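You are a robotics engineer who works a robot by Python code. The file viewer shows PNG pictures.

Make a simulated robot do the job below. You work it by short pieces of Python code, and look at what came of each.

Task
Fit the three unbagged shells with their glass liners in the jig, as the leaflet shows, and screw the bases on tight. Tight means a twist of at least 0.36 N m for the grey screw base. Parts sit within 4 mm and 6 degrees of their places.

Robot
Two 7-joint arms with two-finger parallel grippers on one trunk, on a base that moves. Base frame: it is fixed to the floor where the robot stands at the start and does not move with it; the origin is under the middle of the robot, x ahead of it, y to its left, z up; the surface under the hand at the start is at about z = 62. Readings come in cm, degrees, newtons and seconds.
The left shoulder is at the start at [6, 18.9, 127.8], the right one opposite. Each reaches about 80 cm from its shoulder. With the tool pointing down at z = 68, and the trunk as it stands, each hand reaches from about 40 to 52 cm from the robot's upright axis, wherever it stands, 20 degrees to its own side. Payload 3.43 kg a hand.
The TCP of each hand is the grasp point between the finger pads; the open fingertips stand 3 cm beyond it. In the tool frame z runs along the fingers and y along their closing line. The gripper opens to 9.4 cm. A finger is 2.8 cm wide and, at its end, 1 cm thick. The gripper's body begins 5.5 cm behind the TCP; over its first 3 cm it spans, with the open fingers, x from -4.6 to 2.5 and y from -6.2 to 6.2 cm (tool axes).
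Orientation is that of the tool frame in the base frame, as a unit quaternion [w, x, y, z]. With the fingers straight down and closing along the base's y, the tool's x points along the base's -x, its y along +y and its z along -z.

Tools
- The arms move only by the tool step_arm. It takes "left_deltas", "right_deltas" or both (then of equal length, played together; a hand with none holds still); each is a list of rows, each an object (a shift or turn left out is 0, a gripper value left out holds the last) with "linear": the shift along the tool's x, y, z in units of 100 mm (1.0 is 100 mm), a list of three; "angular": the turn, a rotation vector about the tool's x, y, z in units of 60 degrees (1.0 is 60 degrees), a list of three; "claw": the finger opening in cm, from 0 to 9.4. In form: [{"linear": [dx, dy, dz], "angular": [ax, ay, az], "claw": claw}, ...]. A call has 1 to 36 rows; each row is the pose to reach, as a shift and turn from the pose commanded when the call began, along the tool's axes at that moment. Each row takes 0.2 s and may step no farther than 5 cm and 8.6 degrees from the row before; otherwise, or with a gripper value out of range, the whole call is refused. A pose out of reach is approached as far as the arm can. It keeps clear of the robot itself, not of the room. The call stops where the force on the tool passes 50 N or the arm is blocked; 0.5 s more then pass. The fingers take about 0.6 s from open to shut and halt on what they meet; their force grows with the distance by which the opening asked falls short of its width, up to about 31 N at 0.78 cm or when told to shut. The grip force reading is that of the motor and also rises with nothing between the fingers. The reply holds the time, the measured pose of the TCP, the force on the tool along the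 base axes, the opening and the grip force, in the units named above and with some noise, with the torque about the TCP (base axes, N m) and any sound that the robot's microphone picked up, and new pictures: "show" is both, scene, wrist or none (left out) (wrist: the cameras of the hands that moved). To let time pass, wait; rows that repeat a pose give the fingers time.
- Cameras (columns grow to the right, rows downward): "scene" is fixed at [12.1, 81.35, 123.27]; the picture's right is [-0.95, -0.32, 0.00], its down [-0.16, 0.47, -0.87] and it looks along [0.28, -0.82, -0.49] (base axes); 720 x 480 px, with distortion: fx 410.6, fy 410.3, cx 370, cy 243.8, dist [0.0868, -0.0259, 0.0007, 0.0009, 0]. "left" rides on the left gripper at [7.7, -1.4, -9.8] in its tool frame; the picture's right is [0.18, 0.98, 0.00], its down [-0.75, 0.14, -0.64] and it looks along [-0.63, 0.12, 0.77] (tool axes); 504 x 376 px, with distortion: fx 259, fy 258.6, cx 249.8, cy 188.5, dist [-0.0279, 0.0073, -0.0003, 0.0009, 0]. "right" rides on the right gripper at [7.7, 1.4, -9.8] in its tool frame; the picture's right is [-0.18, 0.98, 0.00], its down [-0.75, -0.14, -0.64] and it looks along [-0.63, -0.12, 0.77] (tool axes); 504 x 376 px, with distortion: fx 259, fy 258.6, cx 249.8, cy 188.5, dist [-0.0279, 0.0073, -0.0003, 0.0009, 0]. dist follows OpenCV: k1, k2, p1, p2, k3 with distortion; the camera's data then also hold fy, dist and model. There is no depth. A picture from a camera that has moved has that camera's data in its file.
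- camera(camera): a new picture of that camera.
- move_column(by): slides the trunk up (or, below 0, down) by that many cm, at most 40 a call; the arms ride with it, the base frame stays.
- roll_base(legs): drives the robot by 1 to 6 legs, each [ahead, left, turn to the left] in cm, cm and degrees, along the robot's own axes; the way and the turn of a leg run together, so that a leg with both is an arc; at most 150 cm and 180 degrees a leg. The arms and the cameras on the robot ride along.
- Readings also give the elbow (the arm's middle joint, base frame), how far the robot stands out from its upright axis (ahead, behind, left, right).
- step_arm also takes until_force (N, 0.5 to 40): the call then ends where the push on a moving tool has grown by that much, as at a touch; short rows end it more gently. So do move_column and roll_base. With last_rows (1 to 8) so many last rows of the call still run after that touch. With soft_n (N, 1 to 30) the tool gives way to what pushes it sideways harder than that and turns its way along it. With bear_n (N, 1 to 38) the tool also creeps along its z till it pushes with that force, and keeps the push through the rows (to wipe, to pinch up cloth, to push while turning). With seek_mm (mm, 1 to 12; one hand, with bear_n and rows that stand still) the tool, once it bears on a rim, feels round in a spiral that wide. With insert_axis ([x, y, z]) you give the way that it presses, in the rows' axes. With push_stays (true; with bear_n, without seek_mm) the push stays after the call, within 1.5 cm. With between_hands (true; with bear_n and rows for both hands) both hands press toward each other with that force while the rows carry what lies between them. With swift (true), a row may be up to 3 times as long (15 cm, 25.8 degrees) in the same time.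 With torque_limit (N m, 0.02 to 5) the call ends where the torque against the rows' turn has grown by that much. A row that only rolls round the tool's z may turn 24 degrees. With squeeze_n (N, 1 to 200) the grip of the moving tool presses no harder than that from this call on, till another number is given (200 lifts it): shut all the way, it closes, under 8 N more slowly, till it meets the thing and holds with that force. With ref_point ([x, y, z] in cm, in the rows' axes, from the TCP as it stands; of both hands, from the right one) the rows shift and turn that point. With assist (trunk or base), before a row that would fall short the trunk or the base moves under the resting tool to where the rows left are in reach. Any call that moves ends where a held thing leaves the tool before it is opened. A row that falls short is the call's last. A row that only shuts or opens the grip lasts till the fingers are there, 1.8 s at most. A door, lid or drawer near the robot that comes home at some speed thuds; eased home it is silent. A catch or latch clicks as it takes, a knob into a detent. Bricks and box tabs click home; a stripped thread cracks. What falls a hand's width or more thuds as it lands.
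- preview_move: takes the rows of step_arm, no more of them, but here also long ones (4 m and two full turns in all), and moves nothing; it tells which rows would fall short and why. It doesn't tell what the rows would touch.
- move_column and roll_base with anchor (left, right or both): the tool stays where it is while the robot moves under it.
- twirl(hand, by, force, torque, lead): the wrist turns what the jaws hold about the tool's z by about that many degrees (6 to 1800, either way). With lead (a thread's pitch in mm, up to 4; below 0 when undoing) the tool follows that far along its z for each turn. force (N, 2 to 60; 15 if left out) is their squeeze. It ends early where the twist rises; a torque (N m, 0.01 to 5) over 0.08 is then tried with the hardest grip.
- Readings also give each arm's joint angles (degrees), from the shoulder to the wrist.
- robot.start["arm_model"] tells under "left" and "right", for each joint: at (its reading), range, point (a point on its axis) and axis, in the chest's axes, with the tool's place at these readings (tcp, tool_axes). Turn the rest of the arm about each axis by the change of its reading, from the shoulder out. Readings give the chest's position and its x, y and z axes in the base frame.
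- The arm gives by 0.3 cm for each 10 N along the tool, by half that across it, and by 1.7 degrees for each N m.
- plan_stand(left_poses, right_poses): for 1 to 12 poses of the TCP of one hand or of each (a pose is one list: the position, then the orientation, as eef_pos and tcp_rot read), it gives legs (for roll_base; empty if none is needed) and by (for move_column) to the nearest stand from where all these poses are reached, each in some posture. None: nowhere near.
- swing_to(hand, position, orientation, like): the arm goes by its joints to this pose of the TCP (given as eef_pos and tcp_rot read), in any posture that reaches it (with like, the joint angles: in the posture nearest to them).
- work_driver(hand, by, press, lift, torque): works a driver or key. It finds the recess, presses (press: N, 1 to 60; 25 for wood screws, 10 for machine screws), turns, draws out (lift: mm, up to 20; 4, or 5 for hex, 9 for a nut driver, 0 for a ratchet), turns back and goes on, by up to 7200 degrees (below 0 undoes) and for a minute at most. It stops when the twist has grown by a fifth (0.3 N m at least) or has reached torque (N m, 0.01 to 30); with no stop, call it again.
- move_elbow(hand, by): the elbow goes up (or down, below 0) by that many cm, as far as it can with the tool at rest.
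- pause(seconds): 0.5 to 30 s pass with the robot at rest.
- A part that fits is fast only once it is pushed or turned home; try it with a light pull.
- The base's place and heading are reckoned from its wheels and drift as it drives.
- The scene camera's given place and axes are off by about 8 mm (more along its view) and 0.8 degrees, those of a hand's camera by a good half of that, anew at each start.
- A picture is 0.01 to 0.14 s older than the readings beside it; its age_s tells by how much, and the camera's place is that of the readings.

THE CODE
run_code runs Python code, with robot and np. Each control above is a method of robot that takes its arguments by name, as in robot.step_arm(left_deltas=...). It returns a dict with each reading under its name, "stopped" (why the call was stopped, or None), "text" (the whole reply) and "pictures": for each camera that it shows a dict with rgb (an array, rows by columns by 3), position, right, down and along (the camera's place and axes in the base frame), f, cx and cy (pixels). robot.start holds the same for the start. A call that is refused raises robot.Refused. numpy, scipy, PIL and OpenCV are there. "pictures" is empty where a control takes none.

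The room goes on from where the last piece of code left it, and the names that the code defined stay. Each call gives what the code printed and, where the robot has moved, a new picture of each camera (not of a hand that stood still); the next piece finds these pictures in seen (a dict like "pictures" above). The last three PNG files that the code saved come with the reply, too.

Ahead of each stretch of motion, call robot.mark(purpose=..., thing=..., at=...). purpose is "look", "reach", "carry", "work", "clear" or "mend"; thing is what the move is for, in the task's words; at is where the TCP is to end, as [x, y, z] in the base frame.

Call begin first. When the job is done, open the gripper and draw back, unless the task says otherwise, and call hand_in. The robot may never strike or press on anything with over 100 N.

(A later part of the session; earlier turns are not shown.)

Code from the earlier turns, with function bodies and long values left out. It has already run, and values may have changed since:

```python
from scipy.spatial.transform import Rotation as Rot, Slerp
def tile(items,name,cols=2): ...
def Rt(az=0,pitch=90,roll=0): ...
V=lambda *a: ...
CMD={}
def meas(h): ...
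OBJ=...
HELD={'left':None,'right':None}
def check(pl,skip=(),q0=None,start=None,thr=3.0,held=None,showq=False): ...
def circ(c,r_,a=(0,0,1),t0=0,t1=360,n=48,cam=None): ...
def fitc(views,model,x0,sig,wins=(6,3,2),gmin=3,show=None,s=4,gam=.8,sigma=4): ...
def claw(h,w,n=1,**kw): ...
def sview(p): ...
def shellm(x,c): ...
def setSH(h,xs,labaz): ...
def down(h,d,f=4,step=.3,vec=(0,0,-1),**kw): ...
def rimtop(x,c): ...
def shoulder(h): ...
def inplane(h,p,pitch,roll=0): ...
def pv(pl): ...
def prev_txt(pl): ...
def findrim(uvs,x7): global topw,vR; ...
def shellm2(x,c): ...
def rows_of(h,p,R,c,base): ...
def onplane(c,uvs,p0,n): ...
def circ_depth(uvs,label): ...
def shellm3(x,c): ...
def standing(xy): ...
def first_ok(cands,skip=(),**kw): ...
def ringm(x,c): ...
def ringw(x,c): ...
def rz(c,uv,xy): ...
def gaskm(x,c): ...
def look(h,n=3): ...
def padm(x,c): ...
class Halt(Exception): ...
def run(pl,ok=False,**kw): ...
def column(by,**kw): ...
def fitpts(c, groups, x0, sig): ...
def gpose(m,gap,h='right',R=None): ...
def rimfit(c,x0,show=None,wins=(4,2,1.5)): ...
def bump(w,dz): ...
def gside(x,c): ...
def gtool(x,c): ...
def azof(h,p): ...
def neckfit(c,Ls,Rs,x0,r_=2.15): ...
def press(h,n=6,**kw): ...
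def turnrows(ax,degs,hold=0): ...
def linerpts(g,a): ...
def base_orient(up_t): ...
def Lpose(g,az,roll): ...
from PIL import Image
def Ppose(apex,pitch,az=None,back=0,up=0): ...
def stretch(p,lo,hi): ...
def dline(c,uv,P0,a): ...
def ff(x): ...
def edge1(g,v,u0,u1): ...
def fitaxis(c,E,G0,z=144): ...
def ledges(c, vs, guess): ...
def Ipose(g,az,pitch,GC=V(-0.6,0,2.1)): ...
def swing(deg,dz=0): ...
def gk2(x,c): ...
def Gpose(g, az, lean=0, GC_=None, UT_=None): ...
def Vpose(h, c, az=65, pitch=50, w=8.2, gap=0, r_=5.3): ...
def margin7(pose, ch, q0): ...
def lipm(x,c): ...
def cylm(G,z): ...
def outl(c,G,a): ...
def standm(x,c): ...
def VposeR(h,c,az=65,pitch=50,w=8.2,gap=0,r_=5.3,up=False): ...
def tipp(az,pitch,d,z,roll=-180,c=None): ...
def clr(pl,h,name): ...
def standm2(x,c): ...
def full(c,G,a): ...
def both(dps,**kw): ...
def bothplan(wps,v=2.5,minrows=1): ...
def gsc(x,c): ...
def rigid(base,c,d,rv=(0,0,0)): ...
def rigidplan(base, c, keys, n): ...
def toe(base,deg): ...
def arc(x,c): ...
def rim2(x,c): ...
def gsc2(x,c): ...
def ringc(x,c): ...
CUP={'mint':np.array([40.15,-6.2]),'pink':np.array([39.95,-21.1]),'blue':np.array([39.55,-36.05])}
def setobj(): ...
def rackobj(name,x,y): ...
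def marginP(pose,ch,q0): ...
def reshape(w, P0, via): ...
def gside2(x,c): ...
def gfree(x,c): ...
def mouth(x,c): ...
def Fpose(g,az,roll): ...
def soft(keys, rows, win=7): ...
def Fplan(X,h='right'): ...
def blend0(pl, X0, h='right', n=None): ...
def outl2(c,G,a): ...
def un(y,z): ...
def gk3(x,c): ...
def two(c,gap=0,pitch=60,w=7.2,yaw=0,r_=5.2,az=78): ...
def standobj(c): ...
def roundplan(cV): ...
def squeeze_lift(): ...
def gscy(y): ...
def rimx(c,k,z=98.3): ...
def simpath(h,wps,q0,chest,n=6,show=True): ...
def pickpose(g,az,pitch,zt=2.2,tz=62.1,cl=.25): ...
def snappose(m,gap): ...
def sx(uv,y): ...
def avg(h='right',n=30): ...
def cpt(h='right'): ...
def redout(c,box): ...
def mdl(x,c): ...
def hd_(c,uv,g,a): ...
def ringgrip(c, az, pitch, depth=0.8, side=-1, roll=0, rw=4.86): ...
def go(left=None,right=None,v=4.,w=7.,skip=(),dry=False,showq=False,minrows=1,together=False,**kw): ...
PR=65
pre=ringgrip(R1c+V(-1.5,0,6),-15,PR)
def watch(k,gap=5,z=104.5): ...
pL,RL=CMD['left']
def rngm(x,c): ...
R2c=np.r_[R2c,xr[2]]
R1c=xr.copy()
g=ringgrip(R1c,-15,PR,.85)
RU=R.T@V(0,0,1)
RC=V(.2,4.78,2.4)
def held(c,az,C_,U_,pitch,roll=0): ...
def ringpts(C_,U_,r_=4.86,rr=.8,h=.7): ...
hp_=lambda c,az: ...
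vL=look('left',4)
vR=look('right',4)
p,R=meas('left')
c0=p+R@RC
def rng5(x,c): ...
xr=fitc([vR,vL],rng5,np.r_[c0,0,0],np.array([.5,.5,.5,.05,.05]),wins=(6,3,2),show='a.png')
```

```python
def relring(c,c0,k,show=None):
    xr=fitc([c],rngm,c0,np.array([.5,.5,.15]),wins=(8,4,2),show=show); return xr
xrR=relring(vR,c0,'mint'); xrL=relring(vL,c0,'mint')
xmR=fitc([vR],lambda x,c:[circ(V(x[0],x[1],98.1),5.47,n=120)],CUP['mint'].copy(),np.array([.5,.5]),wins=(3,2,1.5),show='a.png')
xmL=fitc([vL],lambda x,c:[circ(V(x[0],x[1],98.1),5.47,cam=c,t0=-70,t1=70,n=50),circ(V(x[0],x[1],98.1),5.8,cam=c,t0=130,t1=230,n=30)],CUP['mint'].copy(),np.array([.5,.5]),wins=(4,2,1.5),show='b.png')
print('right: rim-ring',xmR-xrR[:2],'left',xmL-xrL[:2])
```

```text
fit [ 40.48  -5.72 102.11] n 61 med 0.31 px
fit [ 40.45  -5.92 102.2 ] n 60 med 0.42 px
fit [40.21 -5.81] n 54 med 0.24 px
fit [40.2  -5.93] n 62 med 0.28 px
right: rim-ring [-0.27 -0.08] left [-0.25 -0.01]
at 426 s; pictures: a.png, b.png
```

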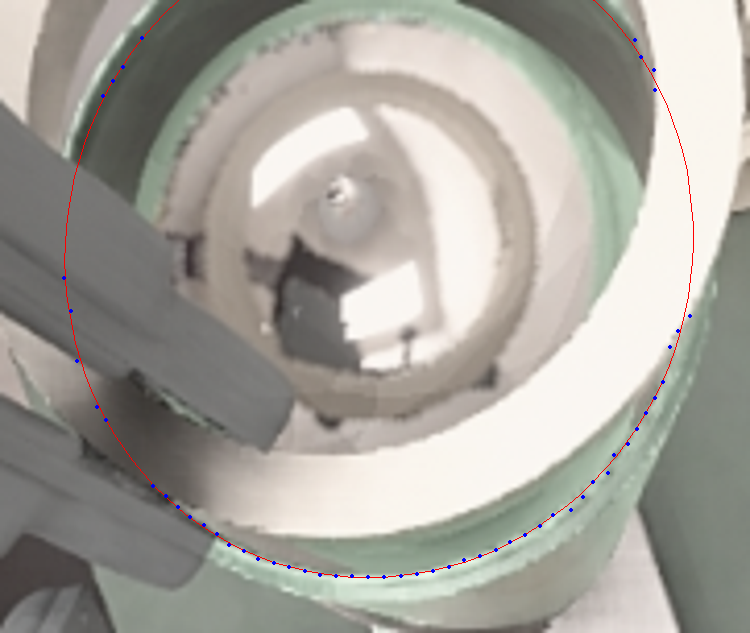

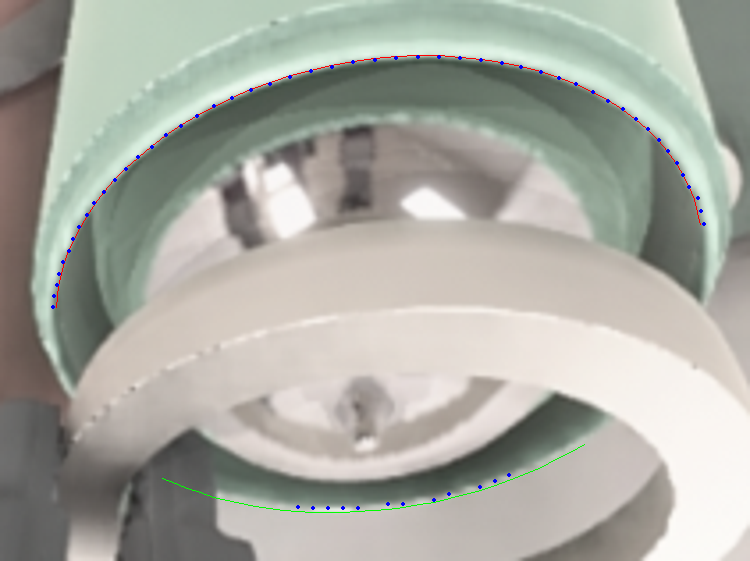

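```python
p,R=CMD['left']; q=p+V(-.26,-.05,-2.05)
pl={'left':(np.array([p+V(-.15,-.03,-.4),p+V(-.26,-.05,-1.2),q+V(0,0,.2),q,q]),np.array([R]*5),np.zeros(5))}
check(pl,skip=('mintJ',)); run(pl)
vL=look('left',2); vR=look('right',2)
tile([Image.fromarray(vL['rgb']).crop((180,0,450,230)).resize((810,690),Image.BICUBIC),Image.fromarray(vR['rgb']).crop((110,0,340,190)).resize((805,665),Image.BICUBIC)],'a.png',2)
```

```text
rows 5 ikerr {'left': [0.0, 0.0]} near {('Lhand', 'Rhand'): (0.6, 1), ('Lheld', 'Rhand'): (2.4, 0)}
t 427.6 stopped None
  left [ 35.75  -7.9  102.38] dcmd [-0.09  0.08  0.1 ] 0.0deg F [0.1, -0.3, -0.2] T [0.0, 0.01, -0.01] w 1.2 30.8 q [-35, 29, -16, 110, 14, 34, -29]
  right [ 39.16 -13.97 105.1 ] dcmd [0.03 0.03 0.  ] 0.2deg F [0.7, 0.2, -0.3] T [0.0, -0.01, -0.04] w 8.72 0.1 q [13, 27, -13, 107, -142, -66, -110]
  > left joints allow a turn about the tool's z of: [140.0, -200.0]
  > stops so far: 1
at 428 s; pictures: scene, left, a.png
```

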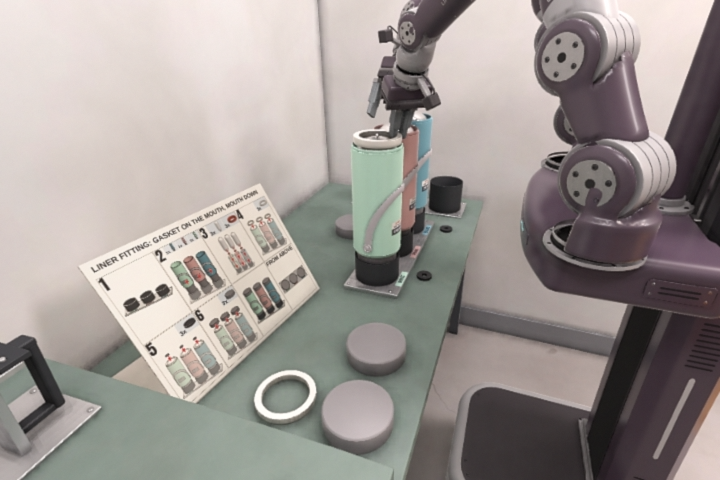

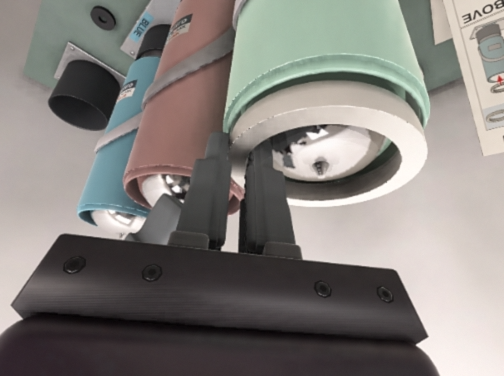

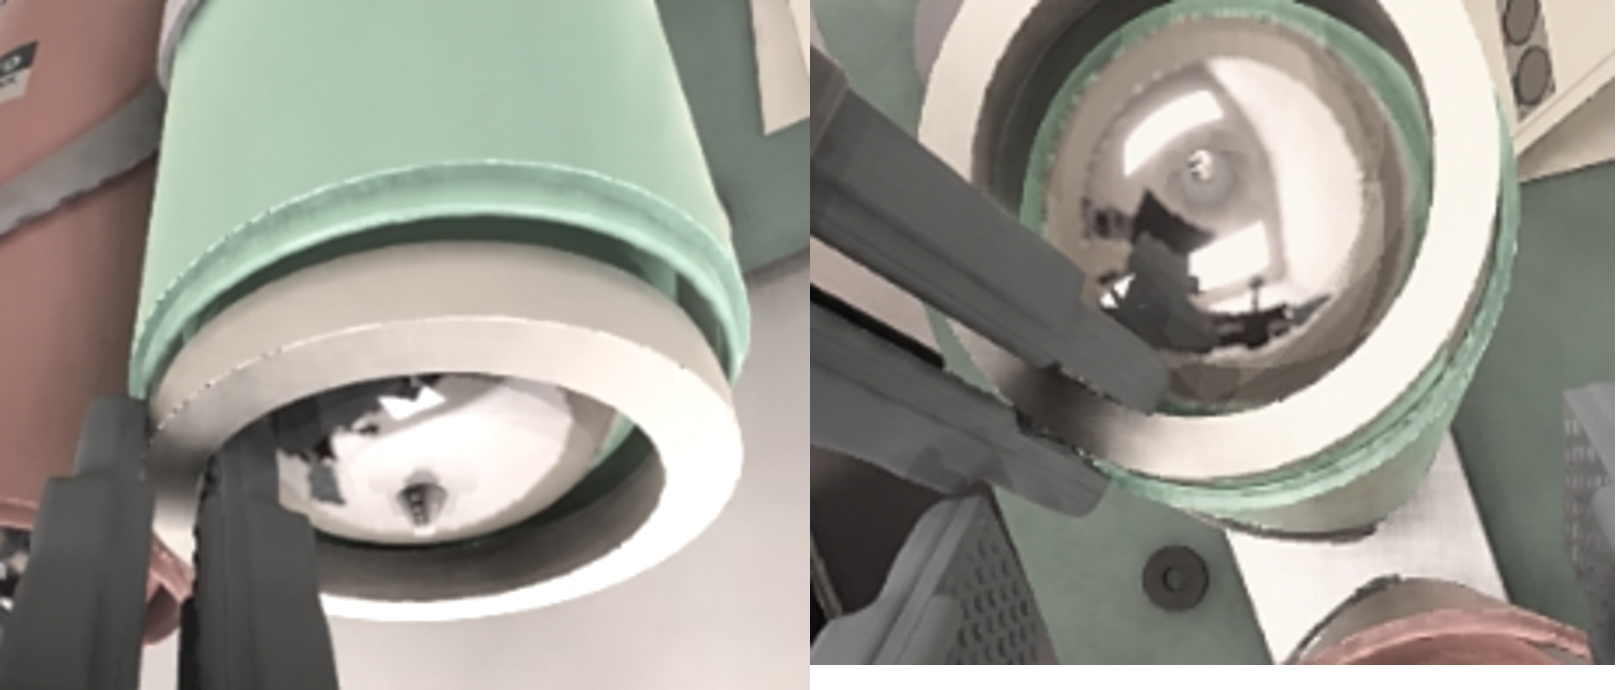

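```python
robot.mark(purpose='clear',thing='first white ring on the mint liner',at=[34.5,-4.5,106.5])
p,R=CMD['left']; HELD['left']=None
D_=[(0,0,0,2.0),(0,0,.15,2.2),(0,0,.9,2.2),(-.2,.4,2.4,2.4),(-.8,2,3.7,2.8),(-1.2,3.4,4.1,3.2)]
pl={'left':(np.array([p+V(*d[:3]) for d in D_]),np.array([R]*len(D_)),np.array([d[3] for d in D_]))}
check(pl,skip=('mintJ',)); run(pl,ok=True)
vL=look('left',3); vR=look('right',3)
xr=fitc([vR],rng5,np.r_[CUP['mint'],99.2,0,0],np.array([.5,.5,.5,.08,.08]),wins=(8,4,2),show='a.png')
xl=fitc([vL],rng5,np.r_[CUP['mint'],99.2,0,0],np.array([.5,.5,.5,.08,.08]),wins=(8,4,2),show='b.png')
```

```text
rows 6 ikerr {'left': [0.0, 0.0]} near {('Lhand', 'Rhand'): (0.0, 2)}
t 429.5 stopped None
  left [ 34.55  -4.39 106.46] dcmd [ 0.    0.11 -0.02] 0.3deg F [0.2, 0.6, 0.1] T [0.02, 0.04, -0.02] w 3.16 0.1 q [-32, 22, -17, 113, 15, 39, -32]
  right [ 39.18 -13.95 105.09] dcmd [ 0.05  0.05 -0.01] 0.3deg F [-0.1, -0.3, 0.9] T [-0.02, 0.0, 0.0] w 8.72 0.0 q [13, 27, -13, 107, -142, -66, -110]
  > left joints allow a turn about the tool's z of: [140.0, -200.0]
  > stops so far: 1
fit [40.2  -5.78 98.7   0.   -0.03] n 73 med 0.16 px
fit [40.27 -5.84 98.87  0.01 -0.04] n 80 med 0.09 px
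at 430 s; pictures: scene, left, a.png, b.png
```

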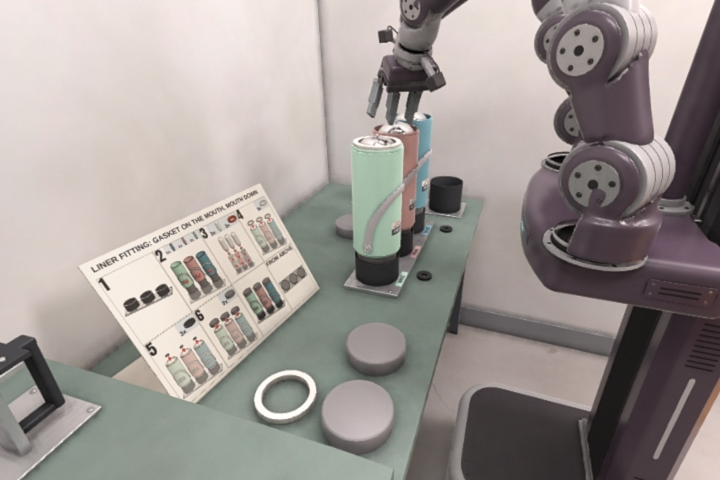

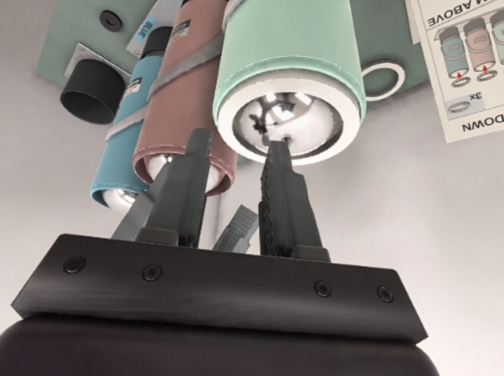

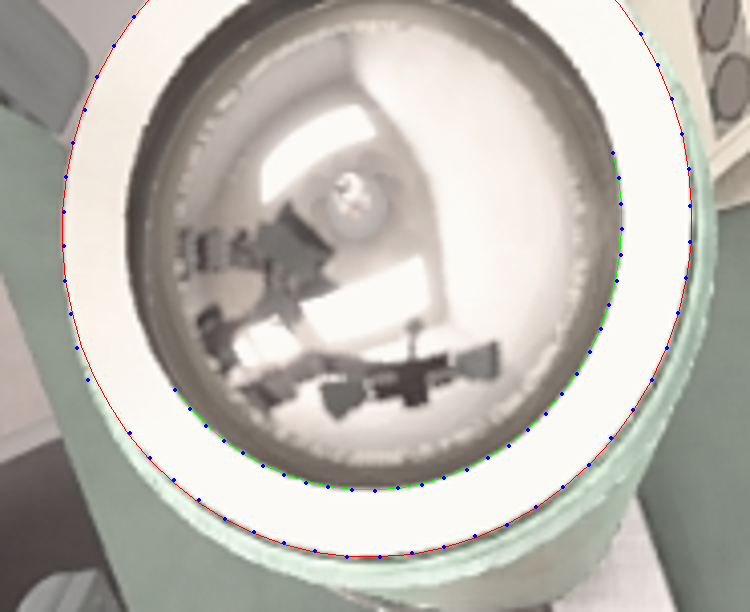

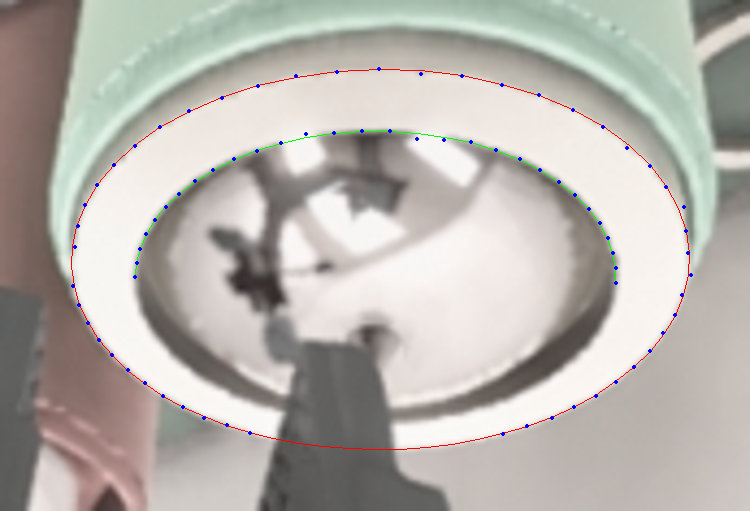

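```python
def presspose(c,az,pitch,roll=0):
    R=Rt(az,pitch,roll); return (np.array(c,float)-R@V(1.4 if roll==0 else -1.4,0,2.97),R)
cM=np.r_[40.24,-5.8,98.8]
robot.mark(purpose='work',thing='first white ring, pressed home',at=presspose(cM,-30,PR)[0].round(1).tolist())
a=presspose(cM+V(0,0,2.6),-34,PR); b=presspose(cM+V(0,0,.8),-30,PR)
pl=go(left=[(a[0],a[1],8.8),(b[0],b[1],8.8)],right=[watch('pink',5.5,105)],v=3.5,skip=('mintJ',),dry=True,showq=3)
print(pl['left'][0].round(1),pl['right'][0].round(1))
```

```text
left 0 [ 35.  -5. 106.] [-32.  19.  -9. 106.  13.  40. -30.] 0.0 0.0
right 0 [ 39. -15. 105.] [  16.   25.   -9.  104. -143.  -67. -111.] 0.0 0.0
left 3 [ 40.  -6. 106.] [-33.  26.  -7.  97.   5.  40. -10.] 0.0 0.0
right 3 [ 39. -24. 106.] [  28.   30.   -8.   94. -146.  -77. -117.] 0.0 0.0
left 6 [ 40.  -6. 103.] [-35.  27.  -6.  98.  -3.  35.   7.] 0.0 0.0
right 6 [ 39. -32. 107.] [  35.   36.   -8.   81. -149.  -86. -120.] 0.0 0.0
rows 7 ikerr {'left': [0.0, 0.0], 'right': [0.0, 0.0]} near {('right', 'hand', 'pinkJ'): (2.6, 1)}
every row is in reach
[[ 35.3  -4.6 106.5]
 [ 37.1  -5.  106.3]
 [ 38.6  -5.4 106. ]
 [ 39.7  -5.7 105.6]
 [ 40.2  -5.8 104.9]
 [ 40.3  -5.8 103.7]
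 [ 40.3  -5.8 102.9]] [[ 39.1 -15.1 105.2]
 [ 39.1 -18.  105.5]
 [ 39.  -21.2 105.7]
 [ 39.  -24.4 106. ]
 [ 38.9 -27.5 106.3]
 [ 38.9 -30.5 106.6]
 [ 38.9 -31.5 106.7]]
at 430 s; pictures: scene
```

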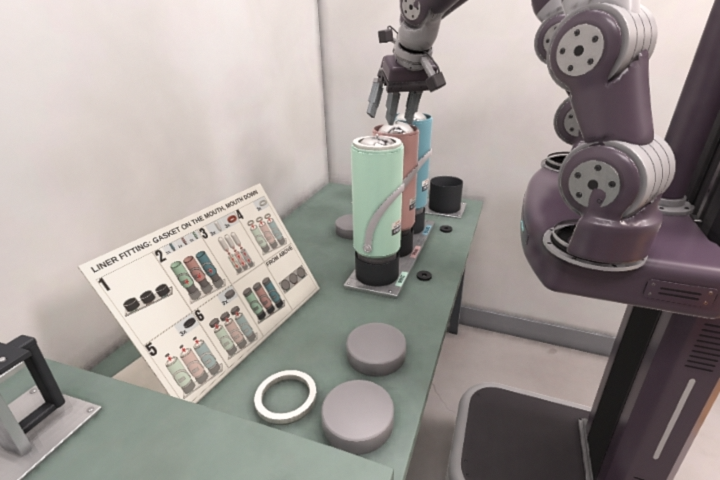

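```python
run(pl)
p,R=CMD['left']; zc=(p+R@V(1.4,0,2.97))[2]; print(zc)
d=zc-98.8+.4
r=run({'left':(np.array([p-V(0,0,z) for z in(d*.35,d*.65,d*.85,d,d,d)]),np.array([R]*6),np.full(6,8.8))},ok=True)
p,R=meas('left'); print('corner z',(p+R@V(1.4,0,2.97))[2])
```

```text
t 431.9 stopped None
  left [ 40.32  -5.92 102.78] dcmd [ 0.07 -0.11 -0.1 ] 0.5deg F [-0.8, -0.7, 0.6] T [0.01, -0.01, 0.0] w 8.75 0.0 q [-34, 32, -15, 103, -3, 36, 6]
  right [ 39.12 -31.45 106.71] dcmd [0.26 0.07 0.03] 0.3deg F [0.2, 0.4, 0.8] T [-0.02, 0.0, 0.03] w 8.72 0.0 q [34, 40, -15, 84, -149, -86, -120]
  > left joints allow a turn about the tool's z of: [180.0, -160.0]
  > right joints allow a turn about the tool's z of: [290.0, -50.0]
  > stops so far: 1
99.49682577131398
t 433.2 stopped None
  left [ 40.05  -6.08 102.07] dcmd [-0.27 -0.16  0.39] 0.5deg F [0.5, 1.2, 10.2] T [0.06, 0.01, 0.02] w 8.76 0.8 q [-34, 32, -14, 104, -3, 34, 7]
  right [ 39.09 -31.43 106.72] dcmd [-0.03  0.02  0.01] 0.0deg F [0.5, -0.2, -0.5] T [0.0, -0.01, 0.03] w 8.72 0.1 q [34, 40, -15, 84, -149, -86, -120]
  > left_mean force: [0.0, 0.34, 9.81]
  > right_mean force: [0.38, -0.09, 0.16]
  > left joints allow a turn about the tool's z of: [180.0, -160.0]
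  > stops so far: 1
corner z 98.78660794756247
at 433 s; pictures: scene, right, left
```

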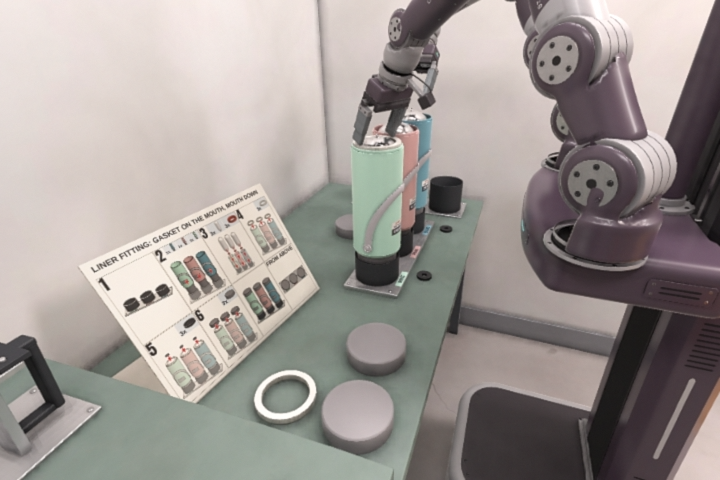

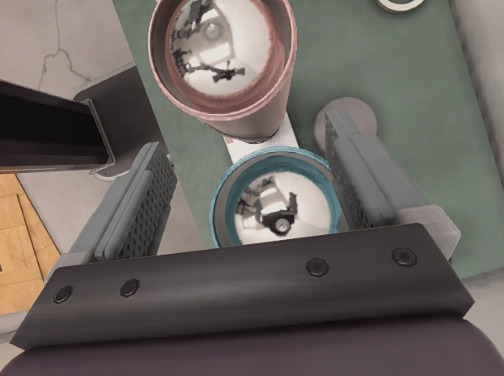

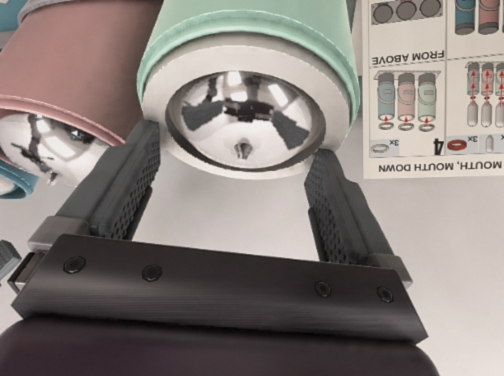

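```python
p,R=CMD['left']
r=run({'left':(np.array([p-V(0,0,z) for z in(.25,.42,.42,.42)]),np.array([R]*4),np.full(4,8.8))},ok=True)
p,R=meas('left'); print('corner z',(p+R@V(1.4,0,2.97))[2])
vL=look('left',6); Image.fromarray(vL['rgb']).crop((355,0,504,185)).rotate(180).resize((1043,1295),Image.LANCZOS).save('a.png')
xl=fitc([vL],rng5,np.r_[CUP['mint'],98.8,0,0],np.array([.5,.5,.5,.08,.08]),wins=(6,4,2))
```

```text
t 434.1 stopped None
  left [ 40.01  -6.06 102.06] dcmd [-0.04  0.02  0.41] 0.3deg F [0.4, 0.8, 17.3] T [0.04, -0.02, -0.03] w 8.76 0.4 q [-34, 32, -14, 104, -3, 33, 7]
  right [ 39.1  -31.37 106.71] dcmd [-0.02  0.08  0.  ] 0.1deg F [-0.7, 0.4, -0.5] T [-0.01, -0.01, 0.02] w 8.72 0.1 q [34, 40, -15, 84, -149, -86, -120]
  > left_mean force: [0.79, 0.0, 17.3]
  > right_mean force: [0.07, -0.19, -0.55]
  > left joints allow a turn about the tool's z of: [180.0, -160.0]
  > stops so far: 1
corner z 98.7765745573206
fit [40.17 -5.94 98.71  0.02 -0.01] n 79 med 0.23 px
at 434 s; pictures: scene, a.png
```

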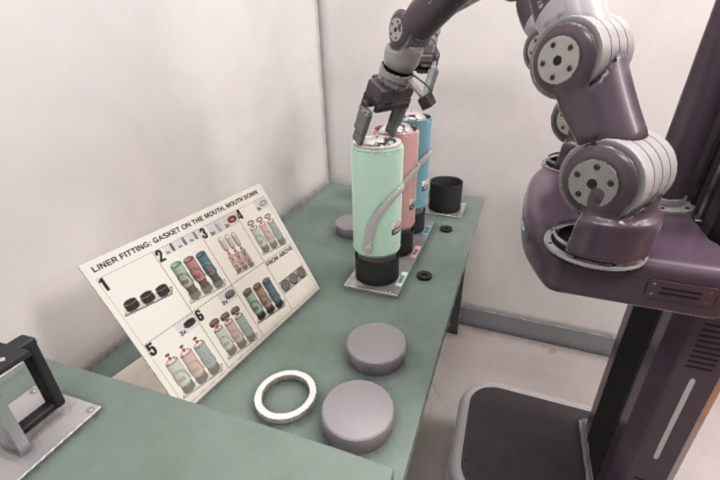

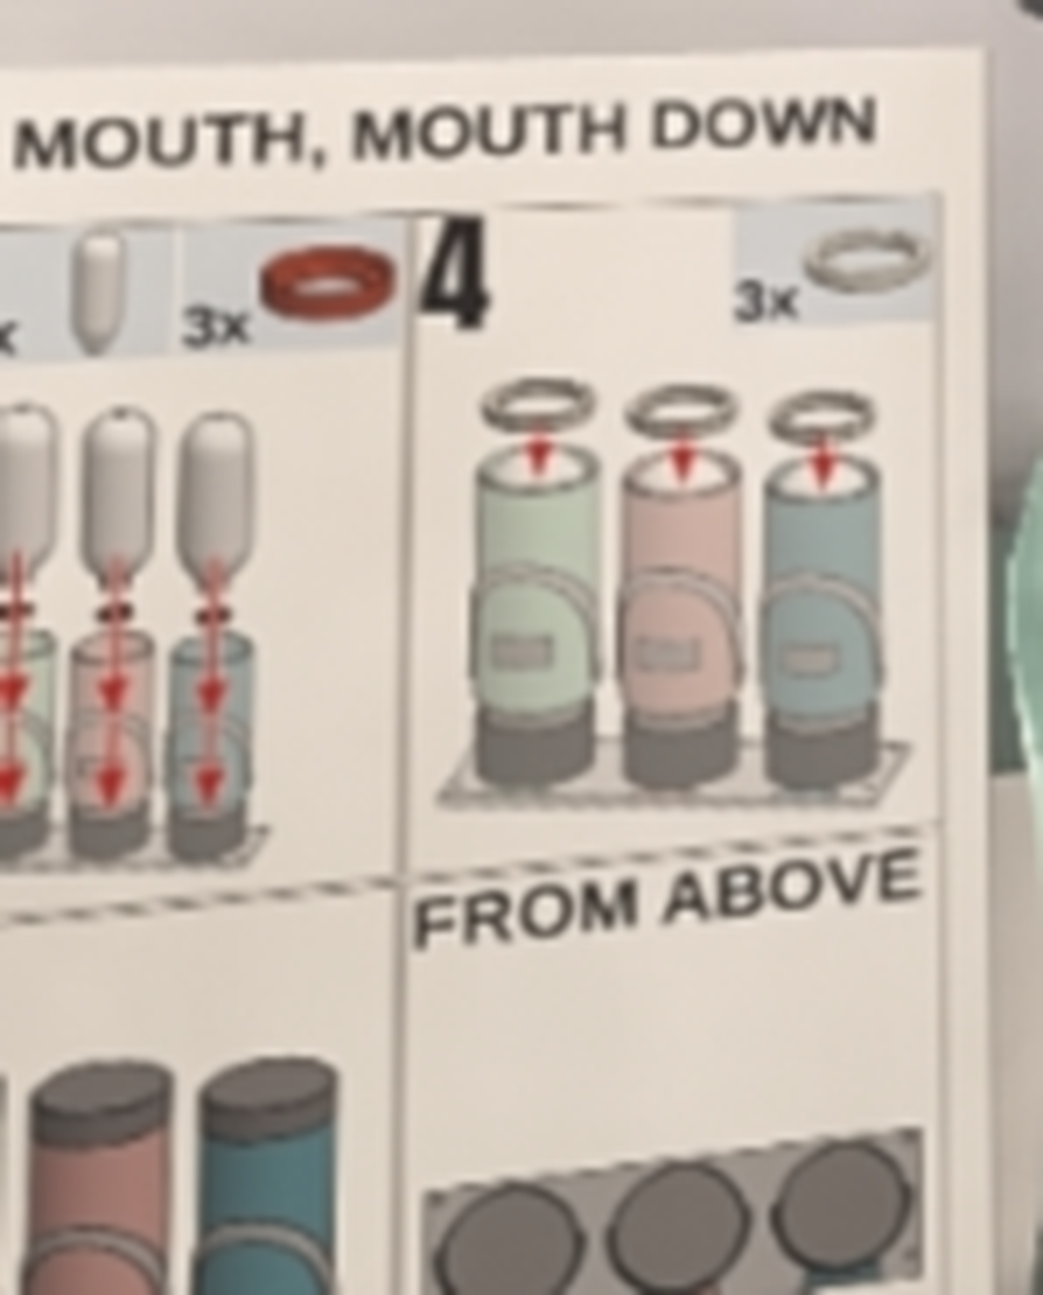

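```python
def setobj():
    for k,n in(('mint','M'),('pink','P'),('blue','B')):
        x,y=CUP[k]; OBJ['cup'+n]=[(x,y,5.8,62.0,70)]; OBJ[k+'J']=[(x,y,6.1,70,98.1),(x-1.5,y,6.2,78,92),(x,y,3.5,98,99.5),(x,y,.6,98,100.4)]+[(x,y,r_,98,z) for r_,z in TOPS.get(k,[])]
TOPS={'mint':[(5.5,98.9)]}; setobj()
g=ringgrip(R2c,-6,PR,.8)
robot.mark(purpose='reach',thing='second white ring',at=g[0].round(1).tolist())
p,R=CMD['left']
go(left=[(p+V(0,.2,3.2),R,8.8),(V(40,4,105),Rt(-24,PR,0),7),(V(40,15,97),Rt(-16,PR,0),5),(V(41.5,29,79),Rt(-8,PR,0),3.6),(g[0]+V(-.3,0,3),g[1],3.4),(g[0],g[1],3.2)],v=4.4,showq=4)
vL=look('left',3); xr=fitc([vL],rngm,R2c,np.array([.5,.5,.15]),wins=(6,3,2),show='a.png'); p,R=meas('left'); print(R.T@(xr-p))
```

```text
left 0 [ 40.  -6. 104.] [-35.  28.  -9.  99.  -4.  37.   7.] 0.0 0.0
left 4 [ 40.   8. 104.] [-19.  16.  -5. 113.   2.  31.  -4.] 0.0 0.0
left 8 [40. 20. 92.] [ -1.  20.   9. 119.  33.  10. -44.] 0.0 0.0
left 12 [42. 29. 79.] [ 13.  15.  62.  76.  70.   9. -90.] 0.0 0.0
left 16 [43. 33. 66.] [ 18.  37.  76.  42.  78.  10. -99.] 0.0 0.0
rows 17 ikerr {'left': [0.0, 0.0]} near {('left', 'hand', 'mintJ'): (1.5, 0), ('left', 'hand', 'table'): (0.9, 16)}
every row is in reach
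t 438.2 stopped None
  left [42.56 32.66 65.24] dcmd [-0.13  0.14 -0.8 ] 0.6deg F [-1.2, 0.0, 3.0] T [0.08, 0.03, 0.02] w 3.14 0.3 q [19, 38, 75, 43, 81, 10, -103]
  right [ 39.1  -31.31 106.71] dcmd [-0.02  0.14  0.  ] 0.1deg F [-0.8, -0.7, -0.7] T [0.02, -0.01, 0.0] w 8.72 0.0 q [34, 40, -15, 84, -149, -86, -120]
  > left joints allow a turn about the tool's z of: [110.0, -340.0]
  > stops so far: 1
fit [44.04 37.15 63.41] n 75 med 0.11 px
[-0.15  4.62  2.08]
at 438 s; pictures: scene, left, a.png
```

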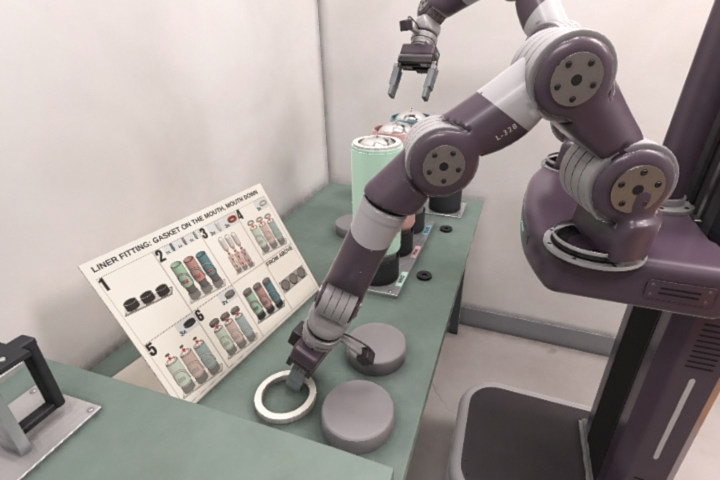

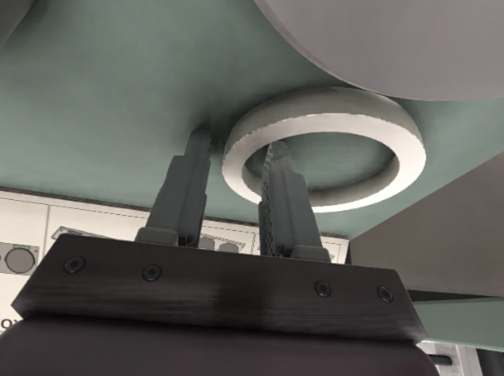

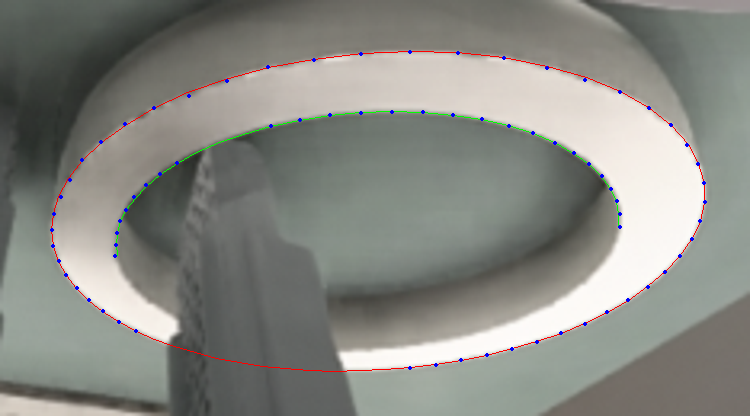

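```python
p,R=CMD['left']; q=p+V(.1,-.15,.75)
run({'left':(np.array([p+V(0,0,.4),q,q,q]),np.array([R]*4),np.array([3.2,2.6,2.2,0]))})
vL=look('left',3); xr=fitc([vL],rngm,xr,np.array([.5,.5,.15]),wins=(6,3,2)); p,R=meas('left'); RC=R.T@(xr-p); RU=R.T@V(0,0,1); print(RC,RU); HELD['left']=ringpts(RC,RU)
CUP['pink']=rimx(look('right',3),'pink',98.1); setobj()
robot.mark(purpose='carry',thing='second white ring onto the pink liner',at=hp_(np.r_[CUP['pink'],100],-55)[0].round(1).tolist())
pl=go(left=[hp_(xr+V(-.5,-.5,4),-6),hp_(V(43,26,84),-16),hp_(V(41,14,101),-35),hp_(V(40.5,2,105),-47),hp_(V(40.2,-13,104.2),-54),hp_(np.r_[CUP['pink'],102.2],-55)],v=4.4,showq=4,dry=True)
```

```text
t 439.6 stopped None
  left [42.63 32.69 65.96] dcmd [-0.03  0.18 -0.03] 0.1deg F [0.4, -0.3, 0.0] T [-0.03, 0.01, 0.01] w 1.15 30.7 q [19, 37, 74, 45, 80, 10, -102]
  right [ 39.12 -31.3  106.72] dcmd [0.   0.15 0.01] 0.1deg F [-0.2, 0.6, 0.1] T [0.0, 0.02, -0.03] w 8.72 0.1 q [34, 40, -15, 84, -149, -86, -120]
  > left_mean force: [0.24, -0.25, 0.13]
  > right_mean force: [-0.06, 0.3, 0.24]
  > left joints allow a turn about the tool's z of: [110.0, -340.0]
  > stops so far: 1
fit [44.01 37.41 63.42] n 63 med 0.08 px
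[0.24 4.84 2.68] [-0.41 -0.   -0.91]
fit [ 39.93 -20.95] n 38 med 0.46 px
left 0 [42. 33. 67.] [  18.   34.   73.   48.   79.   10. -101.] 0.0 0.0
left 4 [41. 25. 82.] [  8.  15.  50.  89.  70.   9. -88.] 0.0 0.0
left 8 [39. 16. 97.] [ -4.  18.  -2. 123.  26.  20. -44.] 0.0 0.0
left 12 [ 37.   3. 107.] [-22.  14.  -9. 112.  14.  40. -30.] 0.0 0.0
left 16 [ 36. -14. 107.] [-42.  30.  -8.  89.   7.  46. -15.] 0.0 0.0
left 19 [ 35. -23. 105.] [-50.  43.  -8.  70.   3.  51.  -6.] 0.0 0.0
rows 20 ikerr {'left': [0.0, 0.0]} near {('left', 'hand', 'table'): (2.2, 0), ('left', 'held', 'B2'): (2.3, 0), ('left', 'held', 'table'): (1.4, 0), ('left', 'held', 'mintJ'): (2.5, 16), ('left', 'held', 'pinkJ'): (1.6, 18), ('left', 'hand', 'pinkJ'): (2.2, 19), ('Lhand', 'Rhand'): (3.0, 19)}
every row is in reach
at 440 s; pictures: scene, left
```

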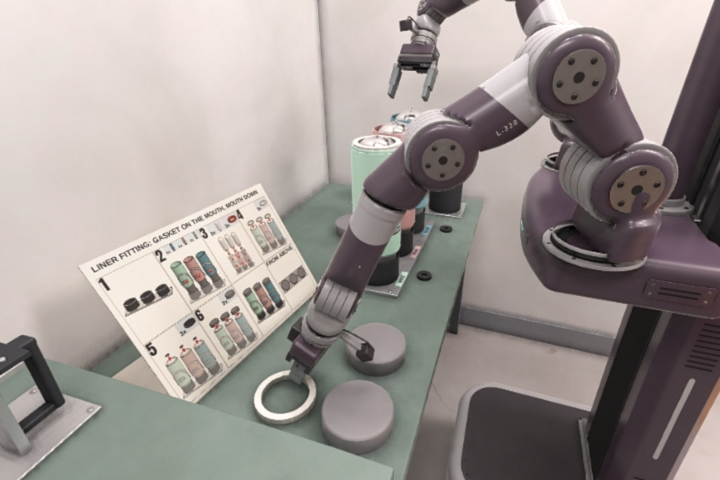

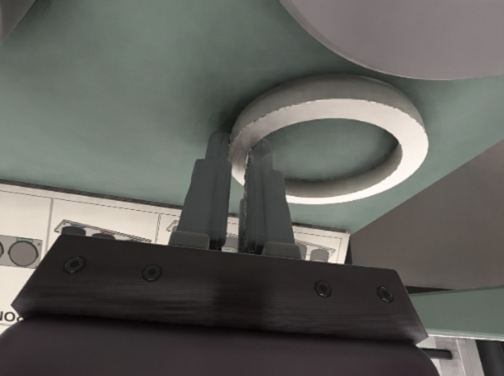

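```python
run(pl)
vL=look('left',4); vR=look('right',4); p,R=meas('left'); c0=p+R@RC; print(c0)
xrR=fitc([vR],rngm,c0,np.array([.5,.5,.15]),wins=(8,4,2)); xrL=fitc([vL],rng5,np.r_[c0,0,0],np.array([.5,.5,.15,.05,.05]),wins=(8,4,2))
xmR=fitc([vR],lambda x,c:[circ(V(x[0],x[1],98.1),5.47,n=120)],CUP['pink'].copy(),np.array([.5,.5]),wins=(3,2,1.5),show='a.png')
xmL=fitc([vL],lambda x,c:[circ(V(x[0],x[1],98.1),5.47,cam=c,t0=-70,t1=70,n=50),circ(V(x[0],x[1],98.1),5.8,cam=c,t0=130,t1=230,n=30)],CUP['pink'].copy(),np.array([.5,.5]),wins=(4,2,1.5),show='b.png')
print('right: rim-ring',xmR-xrR[:2],'left',xmL-xrL[:2])
```

```text
t 444.0 stopped None
  left [ 35.14 -23.17 104.77] dcmd [-0.31 -0.17  0.03] 0.2deg F [0.0, -0.6, -0.8] T [-0.01, 0.02, -0.01] w 1.14 31.4 q [-50, 42, -7, 71, 2, 51, -6]
  right [ 39.11 -31.34 106.71] dcmd [-0.01  0.11  0.  ] 0.1deg F [0.1, 0.3, 0.8] T [-0.01, 0.01, 0.01] w 8.72 0.0 q [34, 42, -19, 86, -149, -86, -119]
  > left joints allow a turn about the tool's z of: [160.0, -170.0]
  > stops so far: 1
[ 39.62 -21.13 102.23]
fit [ 39.57 -21.11 102.31] n 57 med 0.29 px
fit [ 39.85 -21.17 101.9    0.02  -0.07] n 57 med 0.35 px
fit [ 39.89 -20.89] n 54 med 0.48 px
fit [ 39.9  -20.87] n 69 med 0.39 px
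right: rim-ring [0.32 0.22] left [0.05 0.29]
at 444 s; pictures: scene, left, a.png, b.png
```

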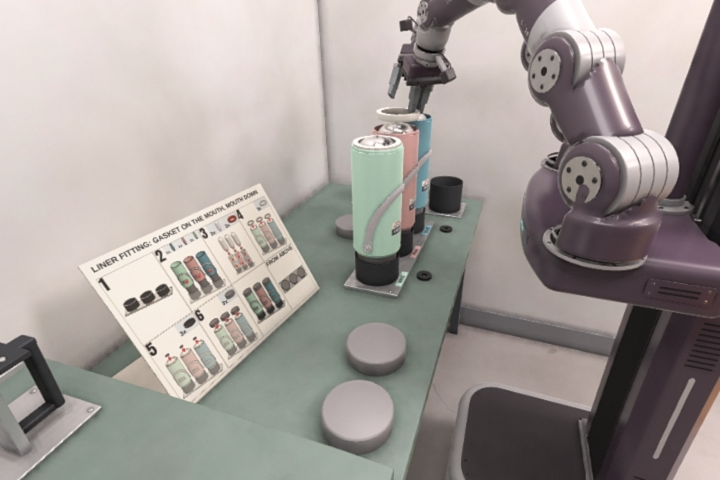

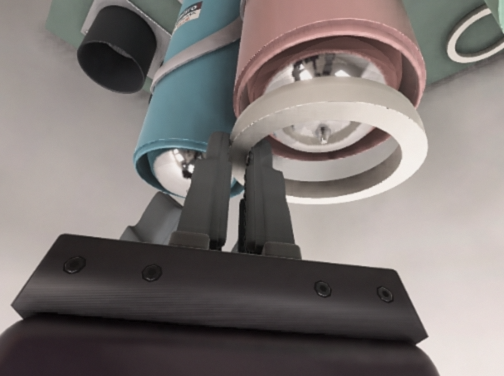

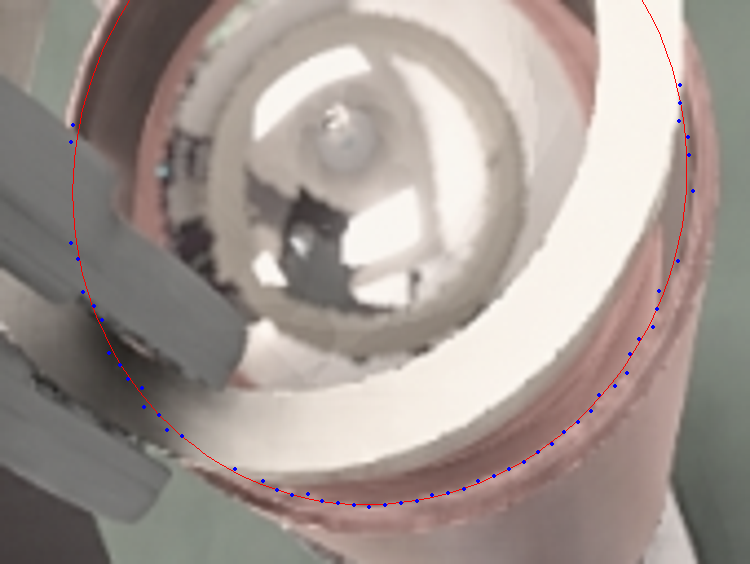

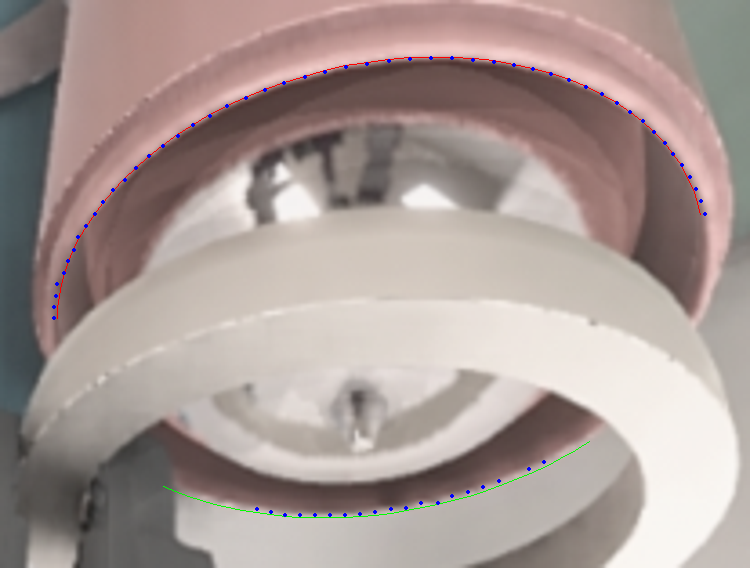

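```python
p,R=CMD['left']; zc=(p+R@V(1.4,0,2.97))[2]; q=p+V(.27,.25,99.02-zc); print(zc)
pl={'left':(np.array([p+V(.15,.15,-.5),p+V(.27,.25,-1.5),q+V(0,0,.2),q,q]),np.array([R]*5),np.zeros(5))}
check(pl,skip=('pinkJ',)); run(pl)
vR=look('right',3); p,R=meas('left'); xrR=fitc([vR],rngm,p+R@RC,np.array([.5,.5,.15]),wins=(6,3,2),show='a.png')
```

```text
101.48708237837404
rows 5 ikerr {'left': [0.0, 0.0]} near {}
t 445.4 stopped None
  left [ 35.61 -22.83 102.38] dcmd [0.2  0.09 0.08] 0.0deg F [0.3, 0.2, -0.6] T [-0.01, 0.0, -0.04] w 1.14 30.5 q [-49, 42, -6, 73, 3, 46, -7]
  right [ 39.2  -31.44 106.8 ] dcmd [0.08 0.01 0.09] 0.0deg F [-0.7, 0.4, 0.3] T [-0.01, 0.01, 0.02] w 8.72 0.0 q [34, 42, -19, 86, -149, -86, -119]
  > left joints allow a turn about the tool's z of: [160.0, -180.0]
  > stops so far: 1
fit [ 39.89 -20.81  99.86] n 63 med 0.26 px
at 445 s; pictures: scene, left, a.png
```

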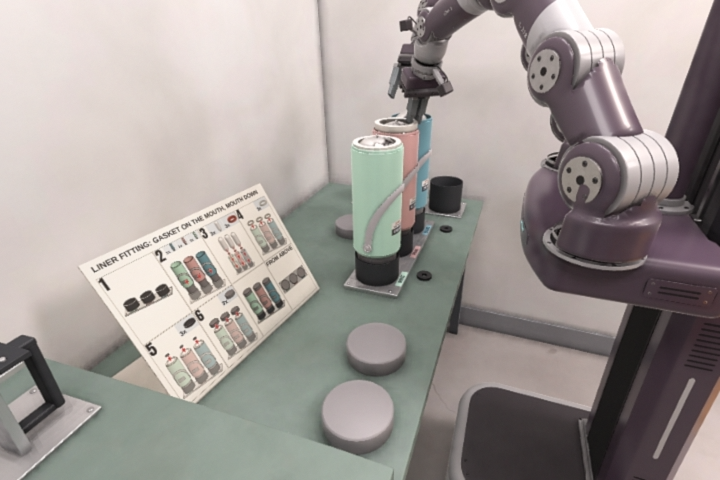

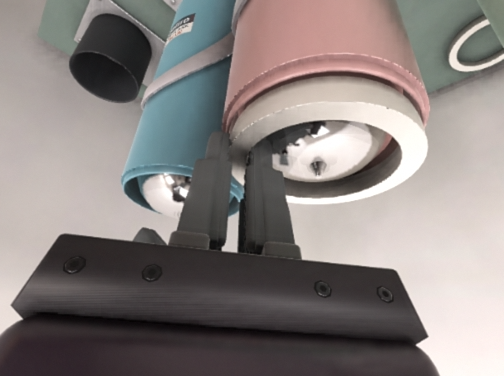

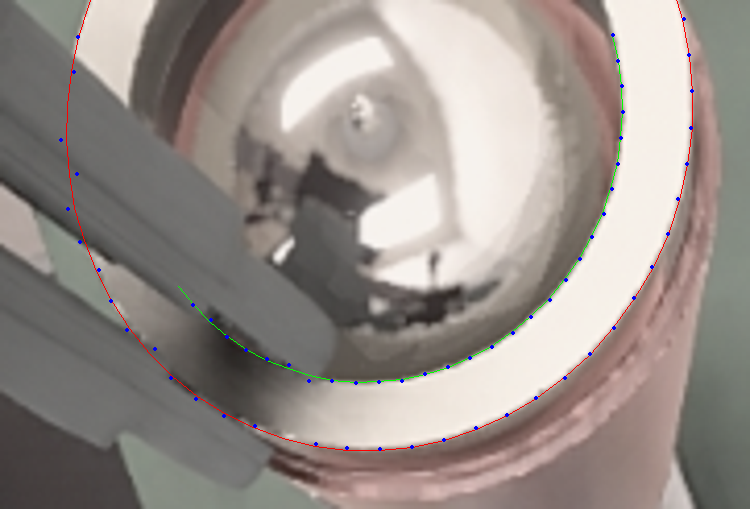

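```python
robot.mark(purpose='clear',thing='second white ring on the pink liner',at=[34.4,-19.4,106.5])
p,R=CMD['left']; HELD['left']=None
D_=[(0,0,0,2.0),(0,0,.15,2.2),(0,0,.9,2.2),(-.2,.4,2.4,2.4),(-.8,2,3.7,2.8),(-1.2,3.4,4.1,3.2)]
pl={'left':(np.array([p+V(*d[:3]) for d in D_]),np.array([R]*len(D_)),np.array([d[3] for d in D_]))}
check(pl,skip=('pinkJ',)); run(pl,ok=True)
vL=look('left',3); vR=look('right',3)
xr=fitc([vR],rng5,np.r_[CUP['pink'],98.8,0,0],np.array([.5,.5,.5,.08,.08]),wins=(8,4,2),show='a.png')
xl=fitc([vL],rng5,np.r_[CUP['pink'],98.8,0,0],np.array([.5,.5,.5,.08,.08]),wins=(8,4,2),show='b.png')
print('blue',rimx(vR,'blue',98.1))
```

```text
rows 6 ikerr {'left': [0.0, 0.0]} near {('Lhand', 'Rhand'): (2.9, 2)}
t 447.3 stopped None
  left [ 34.24 -19.37 106.39] dcmd [-0.17  0.06 -0.09] 0.2deg F [0.2, 0.3, -0.1] T [0.04, -0.01, 0.01] w 3.23 0.0 q [-48, 33, -5, 80, 4, 48, -9]
  right [ 39.2  -31.44 106.8 ] dcmd [0.08 0.01 0.09] 0.0deg F [0.1, -0.2, 0.0] T [-0.02, 0.0, -0.03] w 8.72 0.0 q [34, 42, -19, 86, -149, -86, -119]
  > left joints allow a turn about the tool's z of: [160.0, -180.0]
  > stops so far: 1
fit [ 39.87 -20.86  98.71  -0.01  -0.02] n 70 med 0.10 px
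fit [ 39.93 -20.85  98.8    0.    -0.03] n 81 med 0.06 px
fit [ 39.44 -35.55] n 24 med 0.20 px
blue [ 39.44 -35.55]
at 447 s; pictures: scene, left, a.png, b.png
```

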